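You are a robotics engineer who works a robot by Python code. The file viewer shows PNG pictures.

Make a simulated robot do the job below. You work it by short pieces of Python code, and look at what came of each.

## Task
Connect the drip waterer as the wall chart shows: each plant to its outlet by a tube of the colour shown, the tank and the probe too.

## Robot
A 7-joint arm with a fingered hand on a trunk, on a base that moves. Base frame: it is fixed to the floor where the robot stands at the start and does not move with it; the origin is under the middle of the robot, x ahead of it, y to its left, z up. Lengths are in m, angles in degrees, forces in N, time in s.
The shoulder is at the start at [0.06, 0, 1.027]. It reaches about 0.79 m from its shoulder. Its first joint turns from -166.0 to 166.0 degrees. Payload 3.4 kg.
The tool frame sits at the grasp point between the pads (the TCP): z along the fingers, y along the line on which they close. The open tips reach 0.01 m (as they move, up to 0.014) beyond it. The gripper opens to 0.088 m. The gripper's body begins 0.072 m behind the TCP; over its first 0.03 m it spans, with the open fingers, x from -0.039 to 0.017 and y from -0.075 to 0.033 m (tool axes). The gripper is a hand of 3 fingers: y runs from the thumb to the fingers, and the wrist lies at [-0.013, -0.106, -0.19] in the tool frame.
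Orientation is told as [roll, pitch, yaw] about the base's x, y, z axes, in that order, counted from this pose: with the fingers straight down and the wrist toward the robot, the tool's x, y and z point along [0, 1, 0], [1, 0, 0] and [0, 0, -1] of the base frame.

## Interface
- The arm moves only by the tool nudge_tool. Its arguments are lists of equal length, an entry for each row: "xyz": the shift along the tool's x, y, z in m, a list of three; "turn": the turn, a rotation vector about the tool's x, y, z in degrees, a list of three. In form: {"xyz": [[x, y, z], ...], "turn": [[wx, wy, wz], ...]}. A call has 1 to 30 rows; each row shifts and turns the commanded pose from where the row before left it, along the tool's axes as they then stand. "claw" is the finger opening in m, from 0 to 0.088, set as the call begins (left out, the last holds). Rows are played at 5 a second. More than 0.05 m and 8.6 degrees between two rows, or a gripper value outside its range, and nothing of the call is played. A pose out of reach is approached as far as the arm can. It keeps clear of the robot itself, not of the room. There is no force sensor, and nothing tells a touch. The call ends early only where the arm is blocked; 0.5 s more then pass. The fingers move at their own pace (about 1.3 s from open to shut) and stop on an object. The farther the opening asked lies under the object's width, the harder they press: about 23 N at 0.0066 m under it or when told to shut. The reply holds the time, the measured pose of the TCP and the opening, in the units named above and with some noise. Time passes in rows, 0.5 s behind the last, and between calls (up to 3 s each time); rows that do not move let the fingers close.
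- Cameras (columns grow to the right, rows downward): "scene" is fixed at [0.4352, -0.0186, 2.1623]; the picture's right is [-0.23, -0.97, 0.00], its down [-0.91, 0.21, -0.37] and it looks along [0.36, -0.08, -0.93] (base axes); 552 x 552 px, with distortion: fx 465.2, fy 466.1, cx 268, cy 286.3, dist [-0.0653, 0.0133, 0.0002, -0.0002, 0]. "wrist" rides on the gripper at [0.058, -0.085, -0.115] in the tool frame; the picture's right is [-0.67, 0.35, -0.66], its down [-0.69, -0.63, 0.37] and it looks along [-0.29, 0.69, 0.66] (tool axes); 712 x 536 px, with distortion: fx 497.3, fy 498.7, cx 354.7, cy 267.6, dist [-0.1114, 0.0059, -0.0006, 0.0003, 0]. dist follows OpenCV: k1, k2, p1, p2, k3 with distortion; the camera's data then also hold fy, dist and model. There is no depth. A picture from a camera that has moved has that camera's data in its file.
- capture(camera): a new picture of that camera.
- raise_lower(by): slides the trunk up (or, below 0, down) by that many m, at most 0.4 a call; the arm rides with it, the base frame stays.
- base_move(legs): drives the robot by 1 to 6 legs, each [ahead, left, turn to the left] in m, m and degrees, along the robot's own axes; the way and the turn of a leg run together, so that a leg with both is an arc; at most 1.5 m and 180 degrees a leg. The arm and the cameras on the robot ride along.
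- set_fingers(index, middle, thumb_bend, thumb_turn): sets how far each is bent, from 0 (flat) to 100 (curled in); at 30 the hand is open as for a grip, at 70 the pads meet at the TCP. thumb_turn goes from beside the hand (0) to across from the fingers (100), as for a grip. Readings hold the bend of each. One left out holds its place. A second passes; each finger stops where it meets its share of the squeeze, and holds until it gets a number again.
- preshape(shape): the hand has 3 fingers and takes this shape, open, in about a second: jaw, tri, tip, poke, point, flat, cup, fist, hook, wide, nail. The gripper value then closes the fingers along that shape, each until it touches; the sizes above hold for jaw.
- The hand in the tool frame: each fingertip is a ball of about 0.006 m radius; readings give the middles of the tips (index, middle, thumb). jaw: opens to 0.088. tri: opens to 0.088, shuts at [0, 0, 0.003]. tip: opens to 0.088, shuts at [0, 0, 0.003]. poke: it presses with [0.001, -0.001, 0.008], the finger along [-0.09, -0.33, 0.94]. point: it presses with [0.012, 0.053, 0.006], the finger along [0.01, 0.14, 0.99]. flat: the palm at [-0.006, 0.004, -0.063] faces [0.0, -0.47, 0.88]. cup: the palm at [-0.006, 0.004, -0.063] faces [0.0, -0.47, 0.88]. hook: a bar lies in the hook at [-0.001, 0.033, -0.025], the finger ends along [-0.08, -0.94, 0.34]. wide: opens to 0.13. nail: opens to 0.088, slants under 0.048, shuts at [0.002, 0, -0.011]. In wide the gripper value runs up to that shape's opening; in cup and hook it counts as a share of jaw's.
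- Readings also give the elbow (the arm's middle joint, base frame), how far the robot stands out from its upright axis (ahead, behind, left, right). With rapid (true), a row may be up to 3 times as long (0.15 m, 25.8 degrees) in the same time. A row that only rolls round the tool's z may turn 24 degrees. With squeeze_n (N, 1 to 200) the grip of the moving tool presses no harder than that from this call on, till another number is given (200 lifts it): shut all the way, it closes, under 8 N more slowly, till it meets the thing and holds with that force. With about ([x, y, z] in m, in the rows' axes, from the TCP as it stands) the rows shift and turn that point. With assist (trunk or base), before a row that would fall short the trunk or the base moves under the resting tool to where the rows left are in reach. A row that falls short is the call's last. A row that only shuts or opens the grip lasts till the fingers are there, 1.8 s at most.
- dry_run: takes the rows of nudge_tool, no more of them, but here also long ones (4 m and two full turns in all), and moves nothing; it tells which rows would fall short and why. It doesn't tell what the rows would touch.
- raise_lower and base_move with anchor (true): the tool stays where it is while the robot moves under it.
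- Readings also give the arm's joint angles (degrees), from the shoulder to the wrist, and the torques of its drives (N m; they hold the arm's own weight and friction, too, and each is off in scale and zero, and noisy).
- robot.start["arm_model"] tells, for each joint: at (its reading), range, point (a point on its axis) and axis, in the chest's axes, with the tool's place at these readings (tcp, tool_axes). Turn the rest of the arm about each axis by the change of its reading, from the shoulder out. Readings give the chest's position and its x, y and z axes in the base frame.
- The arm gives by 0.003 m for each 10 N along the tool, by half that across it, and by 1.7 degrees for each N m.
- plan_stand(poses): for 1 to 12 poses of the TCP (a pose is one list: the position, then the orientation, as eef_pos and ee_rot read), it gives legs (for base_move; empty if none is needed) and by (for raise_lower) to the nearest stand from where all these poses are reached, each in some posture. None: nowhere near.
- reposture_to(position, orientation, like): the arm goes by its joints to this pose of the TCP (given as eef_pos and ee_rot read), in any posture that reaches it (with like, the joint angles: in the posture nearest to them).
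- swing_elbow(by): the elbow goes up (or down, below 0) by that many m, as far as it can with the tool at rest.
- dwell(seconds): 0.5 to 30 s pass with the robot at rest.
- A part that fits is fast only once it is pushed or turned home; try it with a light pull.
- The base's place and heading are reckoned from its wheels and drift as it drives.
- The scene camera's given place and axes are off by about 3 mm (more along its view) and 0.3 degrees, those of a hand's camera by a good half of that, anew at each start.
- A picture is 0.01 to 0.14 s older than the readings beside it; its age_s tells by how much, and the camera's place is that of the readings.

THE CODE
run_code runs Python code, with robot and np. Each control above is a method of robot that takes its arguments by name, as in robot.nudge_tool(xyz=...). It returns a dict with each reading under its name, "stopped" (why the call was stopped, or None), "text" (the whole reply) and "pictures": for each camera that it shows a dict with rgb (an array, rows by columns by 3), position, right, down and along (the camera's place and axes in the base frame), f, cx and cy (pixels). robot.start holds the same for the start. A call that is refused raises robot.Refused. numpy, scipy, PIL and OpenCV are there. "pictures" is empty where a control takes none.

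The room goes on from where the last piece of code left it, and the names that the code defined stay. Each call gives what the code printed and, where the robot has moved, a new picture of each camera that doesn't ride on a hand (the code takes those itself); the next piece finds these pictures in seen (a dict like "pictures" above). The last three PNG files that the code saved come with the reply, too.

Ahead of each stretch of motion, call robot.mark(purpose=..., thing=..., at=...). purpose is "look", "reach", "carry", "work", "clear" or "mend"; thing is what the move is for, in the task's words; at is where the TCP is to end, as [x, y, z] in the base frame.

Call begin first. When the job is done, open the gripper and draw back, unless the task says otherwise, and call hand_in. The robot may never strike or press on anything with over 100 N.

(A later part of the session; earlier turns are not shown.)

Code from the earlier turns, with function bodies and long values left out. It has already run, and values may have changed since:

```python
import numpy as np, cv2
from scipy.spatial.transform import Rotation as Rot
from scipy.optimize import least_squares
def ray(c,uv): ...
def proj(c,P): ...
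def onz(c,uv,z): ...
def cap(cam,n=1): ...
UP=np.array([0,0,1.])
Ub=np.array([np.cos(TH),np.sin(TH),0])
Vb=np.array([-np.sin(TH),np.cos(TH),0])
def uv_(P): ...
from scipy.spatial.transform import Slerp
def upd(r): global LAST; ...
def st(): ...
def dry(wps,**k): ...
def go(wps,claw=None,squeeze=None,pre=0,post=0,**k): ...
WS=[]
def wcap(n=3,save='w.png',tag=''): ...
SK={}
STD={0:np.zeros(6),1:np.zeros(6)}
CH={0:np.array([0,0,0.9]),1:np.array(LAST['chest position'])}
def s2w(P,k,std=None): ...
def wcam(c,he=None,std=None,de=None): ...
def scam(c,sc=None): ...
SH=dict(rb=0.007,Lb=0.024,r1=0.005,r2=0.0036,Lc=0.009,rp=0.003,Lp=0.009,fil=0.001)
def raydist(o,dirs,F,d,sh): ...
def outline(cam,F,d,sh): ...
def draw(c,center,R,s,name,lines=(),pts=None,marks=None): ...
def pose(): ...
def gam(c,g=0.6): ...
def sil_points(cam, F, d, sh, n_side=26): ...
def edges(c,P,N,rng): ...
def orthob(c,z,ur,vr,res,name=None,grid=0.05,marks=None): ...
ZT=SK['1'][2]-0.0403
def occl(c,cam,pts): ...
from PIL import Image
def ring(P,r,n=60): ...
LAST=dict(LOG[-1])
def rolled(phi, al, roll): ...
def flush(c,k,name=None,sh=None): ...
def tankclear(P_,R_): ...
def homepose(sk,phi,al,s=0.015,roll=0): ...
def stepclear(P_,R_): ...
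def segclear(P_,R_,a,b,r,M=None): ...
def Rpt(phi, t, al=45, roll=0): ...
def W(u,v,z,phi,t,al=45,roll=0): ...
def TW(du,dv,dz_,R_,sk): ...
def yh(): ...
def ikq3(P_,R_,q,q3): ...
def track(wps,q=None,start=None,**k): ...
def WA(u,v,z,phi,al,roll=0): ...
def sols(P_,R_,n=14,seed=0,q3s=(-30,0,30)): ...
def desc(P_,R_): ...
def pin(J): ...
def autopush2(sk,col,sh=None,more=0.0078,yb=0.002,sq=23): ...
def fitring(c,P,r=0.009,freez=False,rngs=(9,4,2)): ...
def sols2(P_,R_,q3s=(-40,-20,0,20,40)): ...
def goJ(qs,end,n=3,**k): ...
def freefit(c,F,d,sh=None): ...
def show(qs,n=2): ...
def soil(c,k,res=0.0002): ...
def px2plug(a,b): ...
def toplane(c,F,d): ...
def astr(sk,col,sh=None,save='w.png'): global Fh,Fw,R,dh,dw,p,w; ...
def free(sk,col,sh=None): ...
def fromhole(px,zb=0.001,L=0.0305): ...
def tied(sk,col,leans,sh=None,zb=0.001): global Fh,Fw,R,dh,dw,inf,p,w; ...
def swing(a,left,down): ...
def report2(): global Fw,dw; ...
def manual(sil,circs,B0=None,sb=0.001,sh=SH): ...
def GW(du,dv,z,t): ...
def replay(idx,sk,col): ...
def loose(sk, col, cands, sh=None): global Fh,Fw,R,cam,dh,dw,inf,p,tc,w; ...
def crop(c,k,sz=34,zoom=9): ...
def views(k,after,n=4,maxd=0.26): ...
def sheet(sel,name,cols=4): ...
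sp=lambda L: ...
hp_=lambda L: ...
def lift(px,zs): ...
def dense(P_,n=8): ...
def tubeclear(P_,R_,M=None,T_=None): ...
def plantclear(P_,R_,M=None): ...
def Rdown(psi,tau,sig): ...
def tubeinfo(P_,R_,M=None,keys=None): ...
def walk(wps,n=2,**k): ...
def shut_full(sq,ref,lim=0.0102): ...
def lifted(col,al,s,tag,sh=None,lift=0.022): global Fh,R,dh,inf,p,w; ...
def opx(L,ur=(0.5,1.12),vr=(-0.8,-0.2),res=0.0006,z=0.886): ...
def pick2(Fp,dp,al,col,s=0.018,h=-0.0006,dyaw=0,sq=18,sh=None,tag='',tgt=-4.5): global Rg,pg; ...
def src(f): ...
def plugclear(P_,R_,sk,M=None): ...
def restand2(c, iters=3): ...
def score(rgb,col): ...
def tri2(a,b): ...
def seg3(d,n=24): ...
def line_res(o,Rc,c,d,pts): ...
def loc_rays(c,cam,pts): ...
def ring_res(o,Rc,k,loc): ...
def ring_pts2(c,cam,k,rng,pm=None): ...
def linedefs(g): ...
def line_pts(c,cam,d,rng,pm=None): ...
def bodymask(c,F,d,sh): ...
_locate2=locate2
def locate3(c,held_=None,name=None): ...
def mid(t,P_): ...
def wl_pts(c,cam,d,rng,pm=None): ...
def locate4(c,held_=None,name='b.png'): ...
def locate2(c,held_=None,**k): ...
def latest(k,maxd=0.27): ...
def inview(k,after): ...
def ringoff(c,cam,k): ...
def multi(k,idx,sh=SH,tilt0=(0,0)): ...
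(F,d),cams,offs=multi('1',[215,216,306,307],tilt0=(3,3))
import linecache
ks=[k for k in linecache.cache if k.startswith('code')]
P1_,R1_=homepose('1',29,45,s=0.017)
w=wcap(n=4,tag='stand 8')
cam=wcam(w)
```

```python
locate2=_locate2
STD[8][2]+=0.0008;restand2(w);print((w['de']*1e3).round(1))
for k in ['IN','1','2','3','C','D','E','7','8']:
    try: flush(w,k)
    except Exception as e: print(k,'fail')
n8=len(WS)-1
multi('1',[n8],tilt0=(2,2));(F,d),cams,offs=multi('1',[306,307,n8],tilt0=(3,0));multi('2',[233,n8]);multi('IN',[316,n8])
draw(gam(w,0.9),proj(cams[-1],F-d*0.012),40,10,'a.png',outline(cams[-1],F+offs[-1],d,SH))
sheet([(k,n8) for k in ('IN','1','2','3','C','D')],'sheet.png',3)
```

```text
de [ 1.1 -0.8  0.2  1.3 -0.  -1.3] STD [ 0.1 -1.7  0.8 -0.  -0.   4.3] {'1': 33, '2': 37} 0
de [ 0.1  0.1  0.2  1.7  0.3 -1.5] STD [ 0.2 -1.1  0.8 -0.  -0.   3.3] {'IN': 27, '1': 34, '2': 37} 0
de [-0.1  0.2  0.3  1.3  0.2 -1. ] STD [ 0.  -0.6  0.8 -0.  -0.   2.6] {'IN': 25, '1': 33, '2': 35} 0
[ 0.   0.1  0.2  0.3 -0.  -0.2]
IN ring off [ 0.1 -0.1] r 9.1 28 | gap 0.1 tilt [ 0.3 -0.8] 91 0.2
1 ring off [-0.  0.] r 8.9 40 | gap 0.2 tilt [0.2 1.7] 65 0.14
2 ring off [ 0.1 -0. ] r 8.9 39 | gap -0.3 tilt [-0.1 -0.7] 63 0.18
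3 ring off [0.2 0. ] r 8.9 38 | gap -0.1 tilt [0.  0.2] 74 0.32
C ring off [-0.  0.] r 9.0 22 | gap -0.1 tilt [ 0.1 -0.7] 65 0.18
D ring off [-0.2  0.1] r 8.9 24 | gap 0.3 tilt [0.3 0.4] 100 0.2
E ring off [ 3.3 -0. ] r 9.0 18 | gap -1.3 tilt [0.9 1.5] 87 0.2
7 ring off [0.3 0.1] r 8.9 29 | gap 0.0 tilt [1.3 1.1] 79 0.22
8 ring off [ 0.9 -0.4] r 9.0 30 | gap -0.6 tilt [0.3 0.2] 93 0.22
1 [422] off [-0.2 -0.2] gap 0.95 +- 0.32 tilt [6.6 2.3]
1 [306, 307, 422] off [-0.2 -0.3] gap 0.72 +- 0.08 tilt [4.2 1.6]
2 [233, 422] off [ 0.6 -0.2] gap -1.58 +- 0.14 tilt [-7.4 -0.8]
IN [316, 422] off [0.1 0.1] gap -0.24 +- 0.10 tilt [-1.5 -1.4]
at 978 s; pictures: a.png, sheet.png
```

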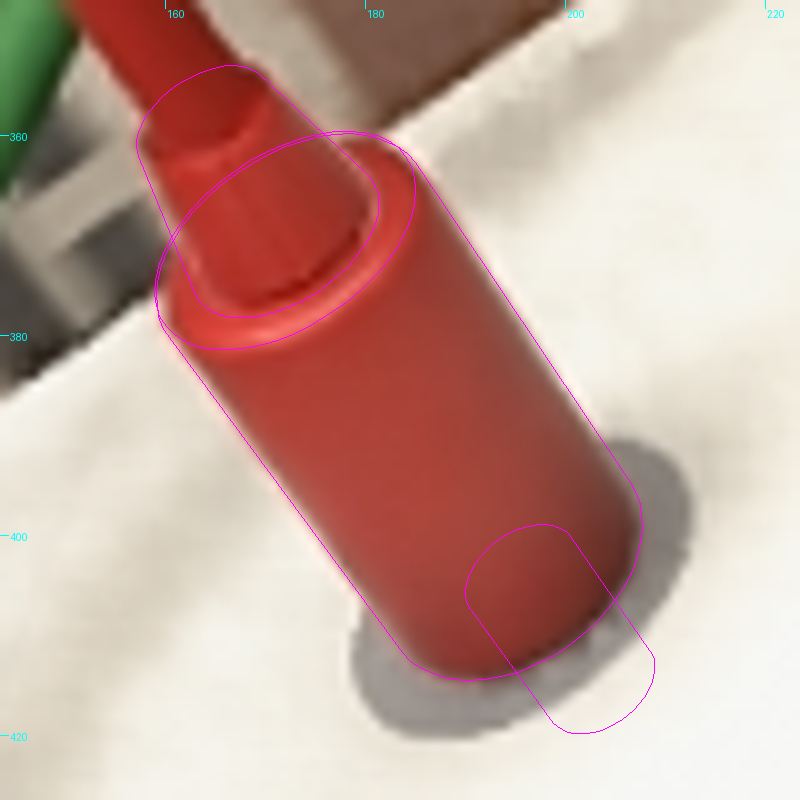

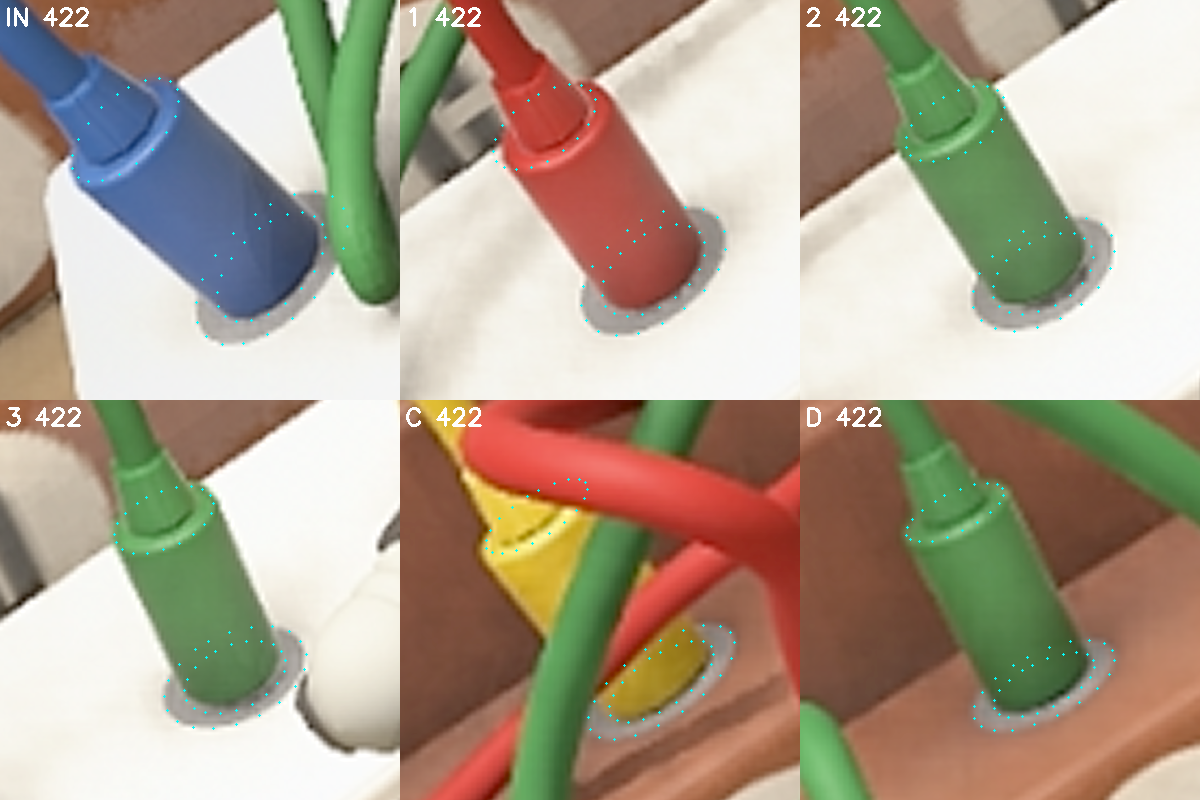

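```python
for i in (154,261,310,311,313,315):
    c=WS[i];cam=wcam(c,de=c['de']);v=uv_(cam['position']-SK['B']);print(i,c.get('tag'),'az %.0f el %.0f d %.3f'%(np.degrees(np.arctan2(v[1],v[0])),np.degrees(np.arctan2(v[2],np.hypot(v[0],v[1]))),np.linalg.norm(v)),{k:len(x) for k,x in c.get('rings',{}).items()},list(c.get('lm',{})))
def pan(i,k,r=30,z=13):
    c=WS[i];cam=wcam(c,de=c['de']);draw(gam(c,0.75),proj(cam,SK[k]+UP*0.014),r,z,'t.png',outline(cam,SK[k],-UP,SH)[:2]+[proj(cam,ring(SK[k],0.009))]);return np.array(Image.open('t.png').resize((780,780)))[...,:3]
Image.fromarray(np.vstack([np.hstack([pan(311,'A',52,8),pan(311,'B',44,9)]),np.hstack([pan(261,'A',52,8),pan(154,'B',52,8)])])).save('a.png')
```

```text
154 B clear az 139 el 55 d 0.221 {'B': 33} []
261 A clear az 135 el 47 d 0.260 {'A': 34} ['Bs0', 'Bs1', 'Cs0', 'Cs1', 'Cs2', 'Ds0', 'Ds2']
310 T Q az 152 el 37 d 0.309 {} ['Bl', 'Bs0', 'Bs1', 'Bs2', 'Cl', 'Cs0', 'Cs1', 'Cs2']
311 T Q az 152 el 33 d 0.302 {} ['Bs0', 'Bs1', 'Bs2', 'Cl']
313 T Q az 152 el 30 d 0.292 {} ['Bs0', 'Bs1', 'Bs2', 'Cl']
315 T Q az 152 el 31 d 0.292 {} ['Bs0', 'Bs1', 'Bs2', 'Cl']
at 978 s; pictures: t.png, a.png
```

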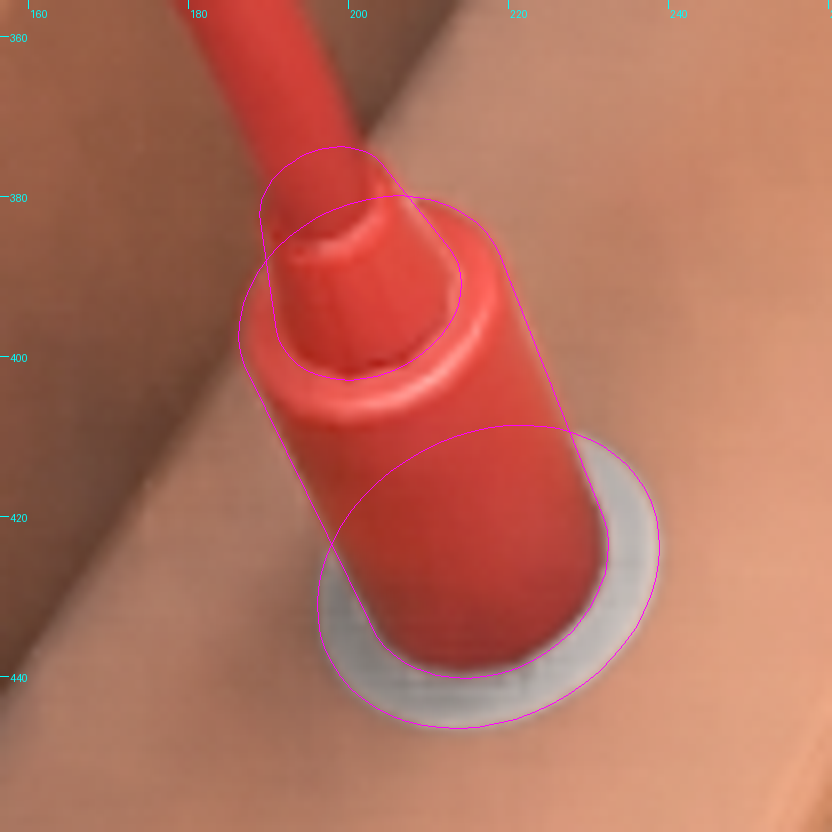

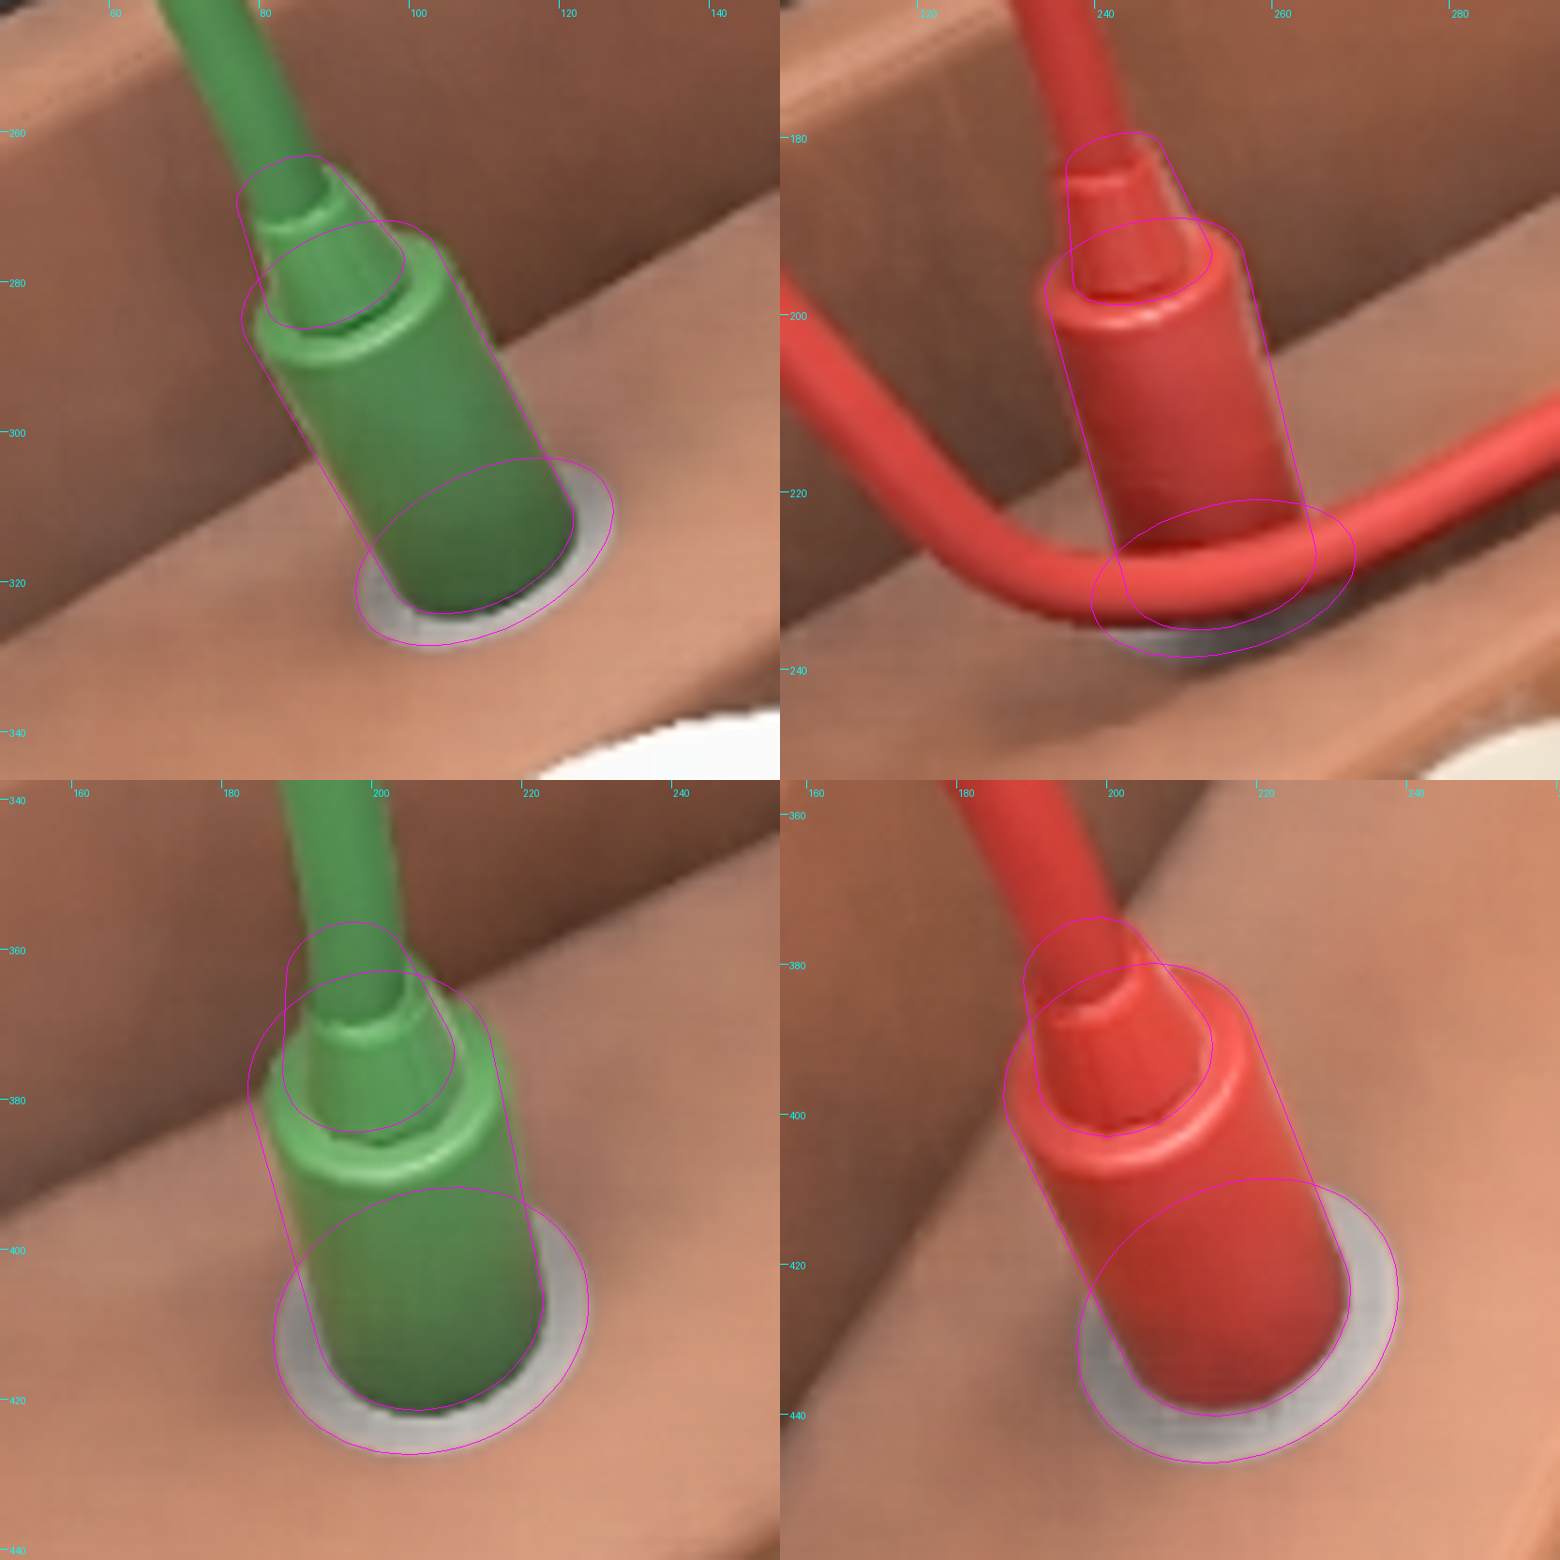

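```python
S=scam(cap('scene',10));x0,y0=120,225
im=np.array(Image.fromarray(S['rgb'][y0:y0+125,x0:x0+140]).resize((1260,1125),Image.BICUBIC))
Image.fromarray(im).save('a.png');Image.fromarray(WS[316]['rgb']).resize((1424,1072),Image.BICUBIC).save('b.png');Image.fromarray(WS[307]['rgb']).resize((1424,1072),Image.BICUBIC).save('c.png')
print(uv_(SK['T']),uv_(SK['B']),uv_(SK['A']),uv_(SK['IN']));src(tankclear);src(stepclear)
```

```text
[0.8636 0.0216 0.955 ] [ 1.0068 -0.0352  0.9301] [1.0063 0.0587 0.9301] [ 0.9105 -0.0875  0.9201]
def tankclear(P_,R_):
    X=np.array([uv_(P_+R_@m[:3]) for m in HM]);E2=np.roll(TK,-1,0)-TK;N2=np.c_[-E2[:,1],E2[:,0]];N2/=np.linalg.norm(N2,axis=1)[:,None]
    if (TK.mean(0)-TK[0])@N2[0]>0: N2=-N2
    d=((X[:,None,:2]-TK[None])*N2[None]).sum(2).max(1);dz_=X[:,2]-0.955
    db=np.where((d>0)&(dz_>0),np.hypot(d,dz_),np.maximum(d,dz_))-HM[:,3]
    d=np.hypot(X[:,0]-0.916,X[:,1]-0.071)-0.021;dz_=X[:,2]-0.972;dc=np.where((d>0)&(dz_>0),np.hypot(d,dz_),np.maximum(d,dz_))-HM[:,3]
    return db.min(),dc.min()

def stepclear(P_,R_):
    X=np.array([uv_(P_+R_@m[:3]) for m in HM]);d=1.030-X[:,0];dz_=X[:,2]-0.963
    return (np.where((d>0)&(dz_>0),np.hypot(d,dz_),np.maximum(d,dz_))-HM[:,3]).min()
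at 978 s; pictures: a.png, b.png, c.png
```

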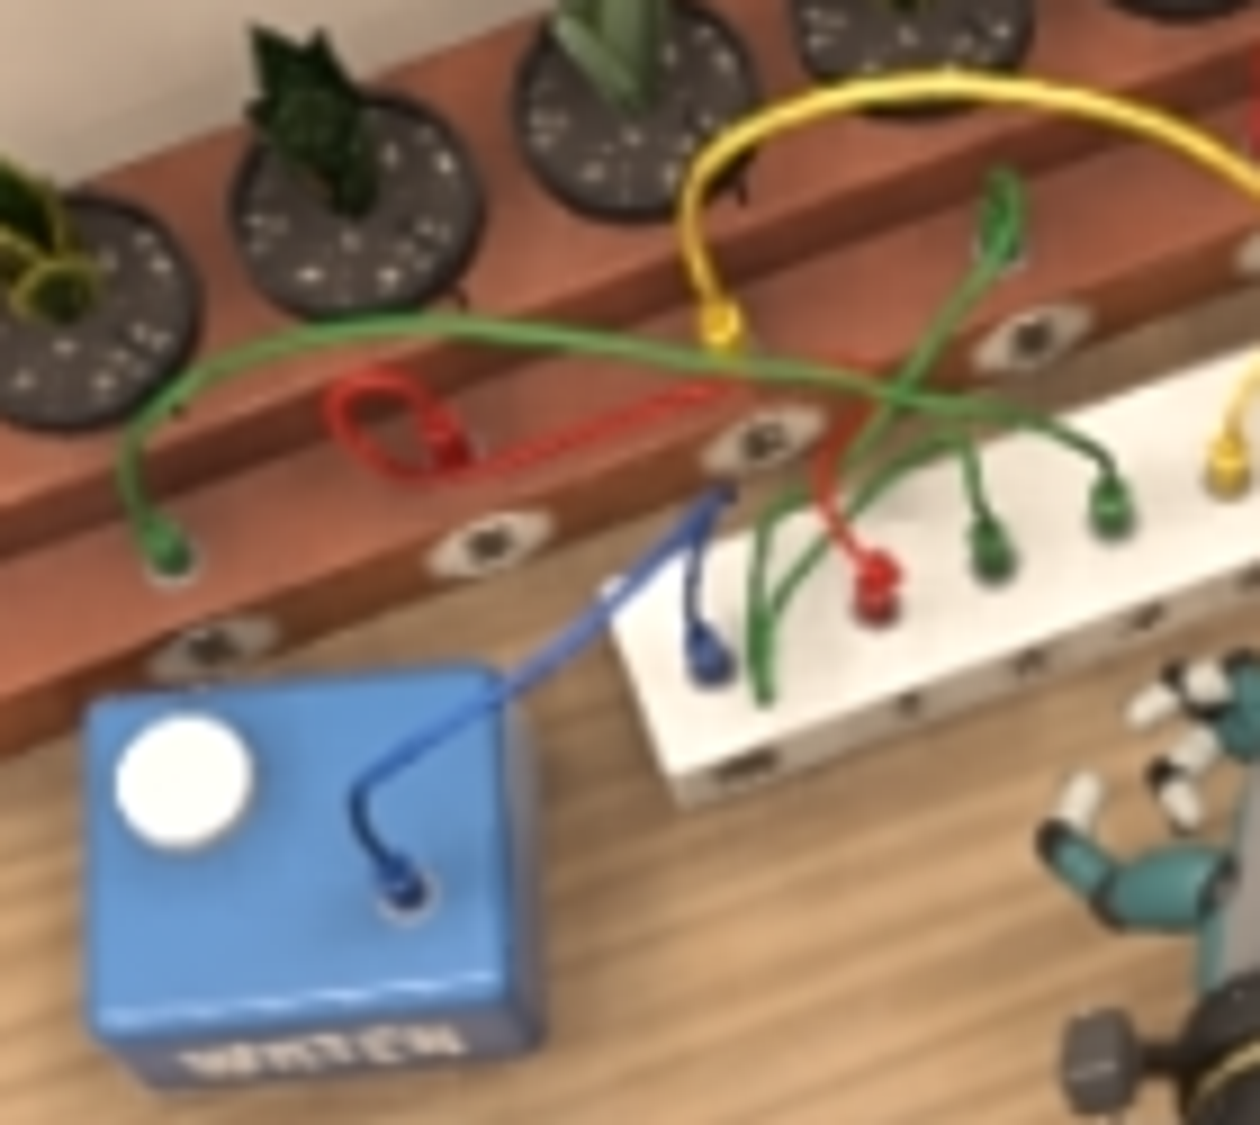

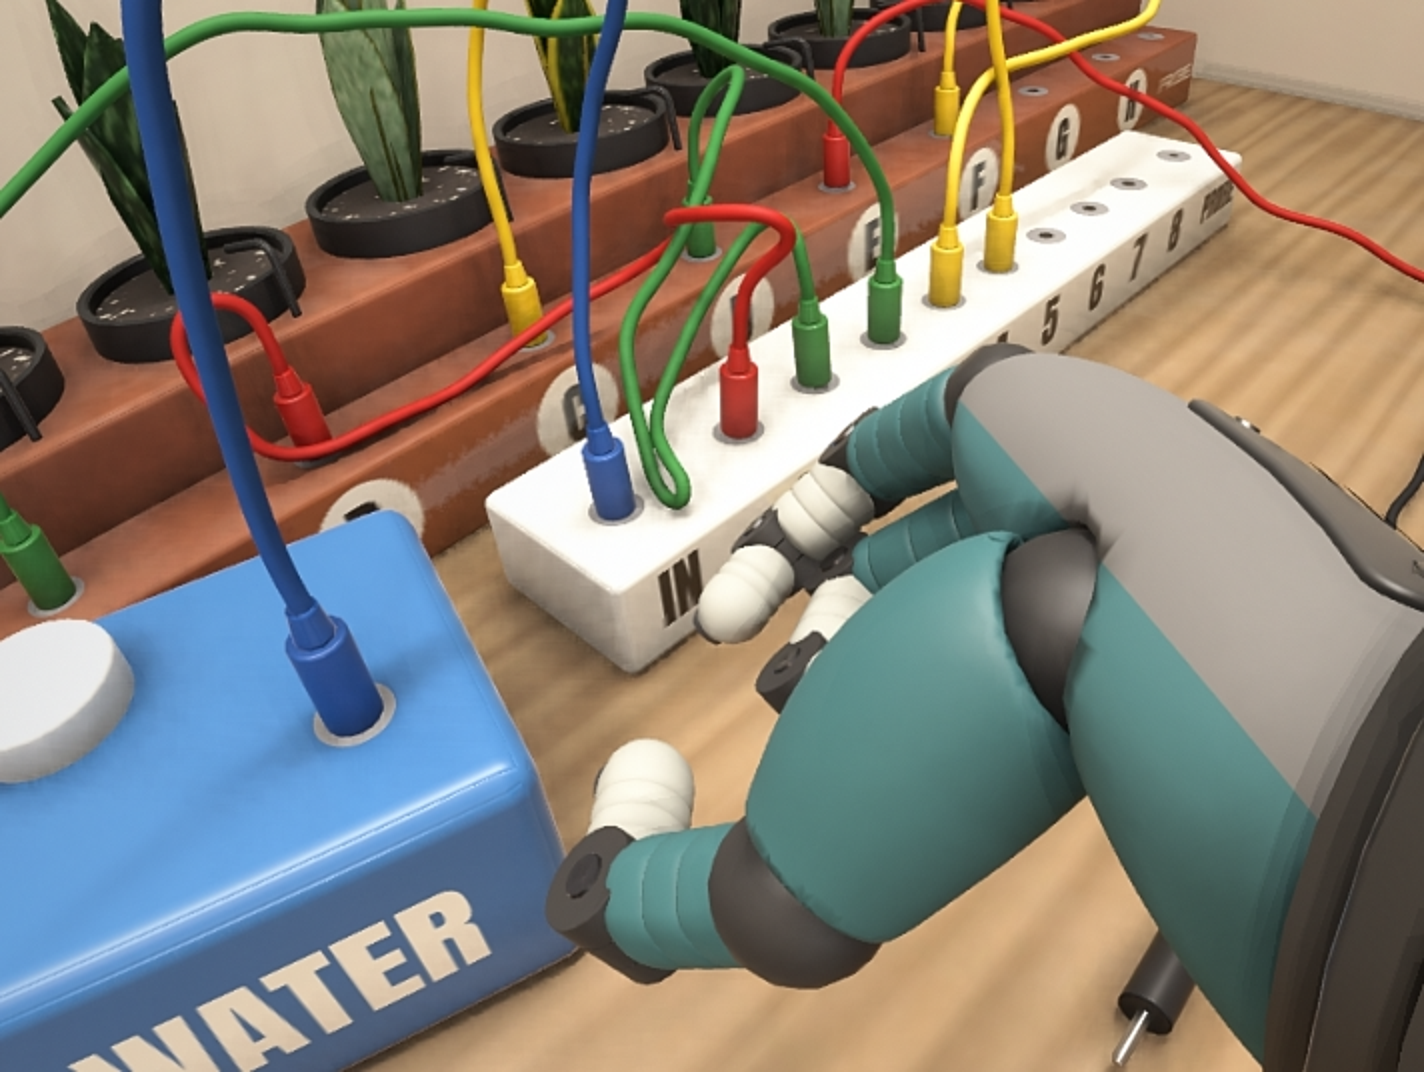

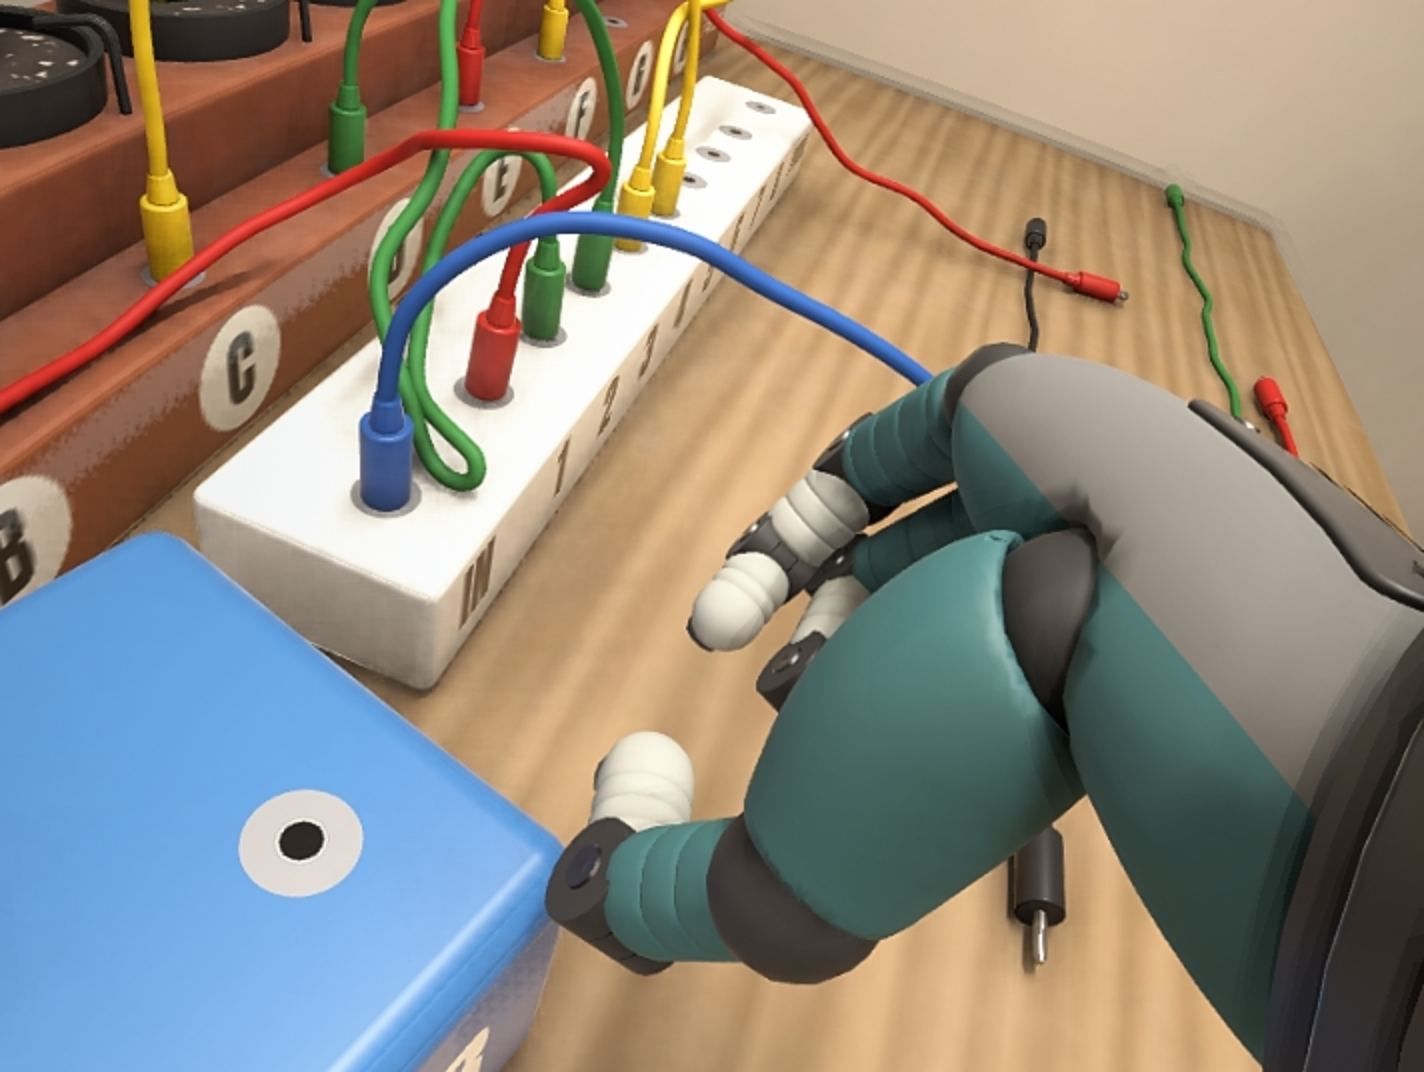

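```python
S0=S;p,R=pose();Rn=rolled(32,42,0);wps=[(p-Ub*0.035+UP*0.03,Slerp([0,1],Rot.from_matrix([R,Rn]))(0.4).as_matrix()),(p-Ub*0.07+UP*0.07,Rn)]
r=dry(wps,start=(p,R),vmax=0.02,wmax=4)
if 'every row' in r['text']:
    robot.mark(purpose='clear',thing='the connected drip waterer',at=list(map(float,wps[-1][0])))
    go(wps,start=(p,R),vmax=0.02,wmax=4,claw=0.07);st()
w=wcap(n=3,tag='final');S=scam(cap('scene',10));orthob(S,ZT+0.05,(0.72,1.15),(-0.76,0.22),0.0007,'o.png')
```

```text
7 rows: every row is in reach
fingertips at the last pose, as now bent (base frame): [[0.781, -0.071, 1.048], [0.748, -0.076, 1.062], [0.76, -0.049, 1.05]]
t 980.4 uvz [ 0.7556 -0.1855  1.0418] rpy [48.0, 0.0, -48.7] gap 0.0699 q [-96.4, 9.1, -109.4, 136.7, -20.3, -12.3, 89.0] elb [ 0.3378 -0.0924  1.3459]
   tips [[0.0001, 0.0405, 0.0015], [-0.0078, -0.0033, -0.0398], [0.0003, -0.0413, 0.002]] bend [39.0, 93.0, 38.0, 100.0] tq [0.73, 0.87, -1.48, -4.37, -0.01, -0.53, -0.01]
at 980 s; pictures: scene, w.png, o.png
```

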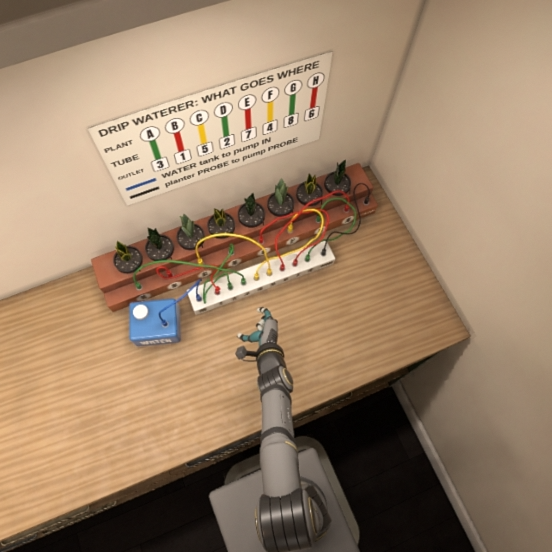

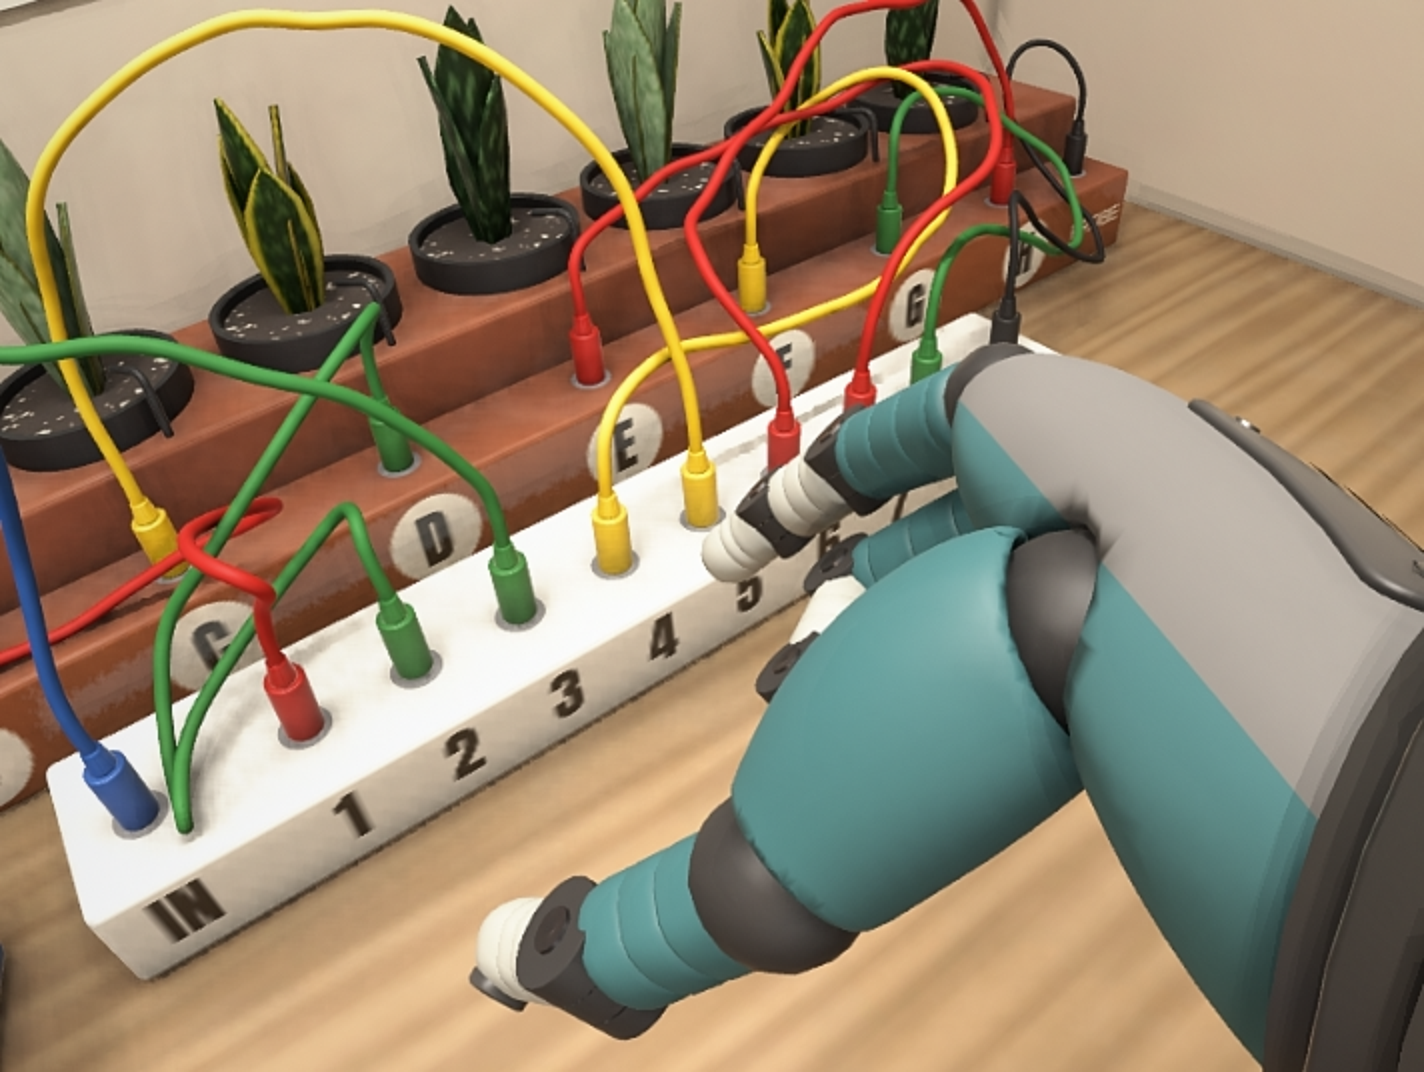

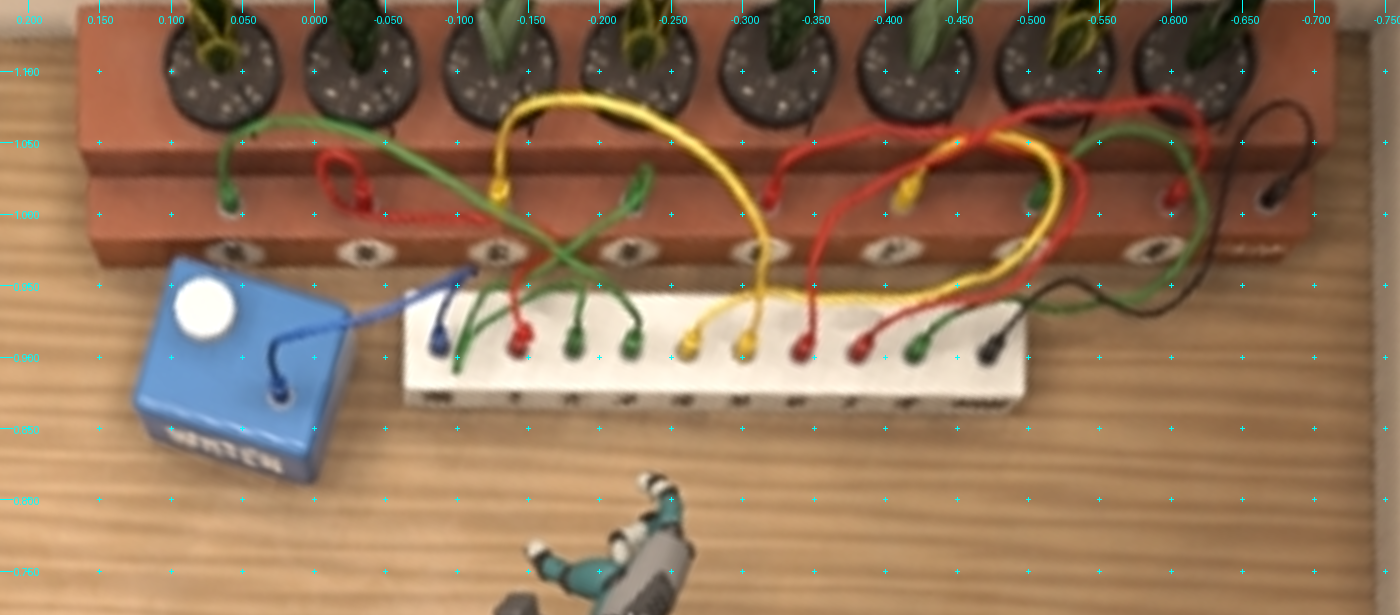

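Request:
hand_in()

```text
Handed in.
```

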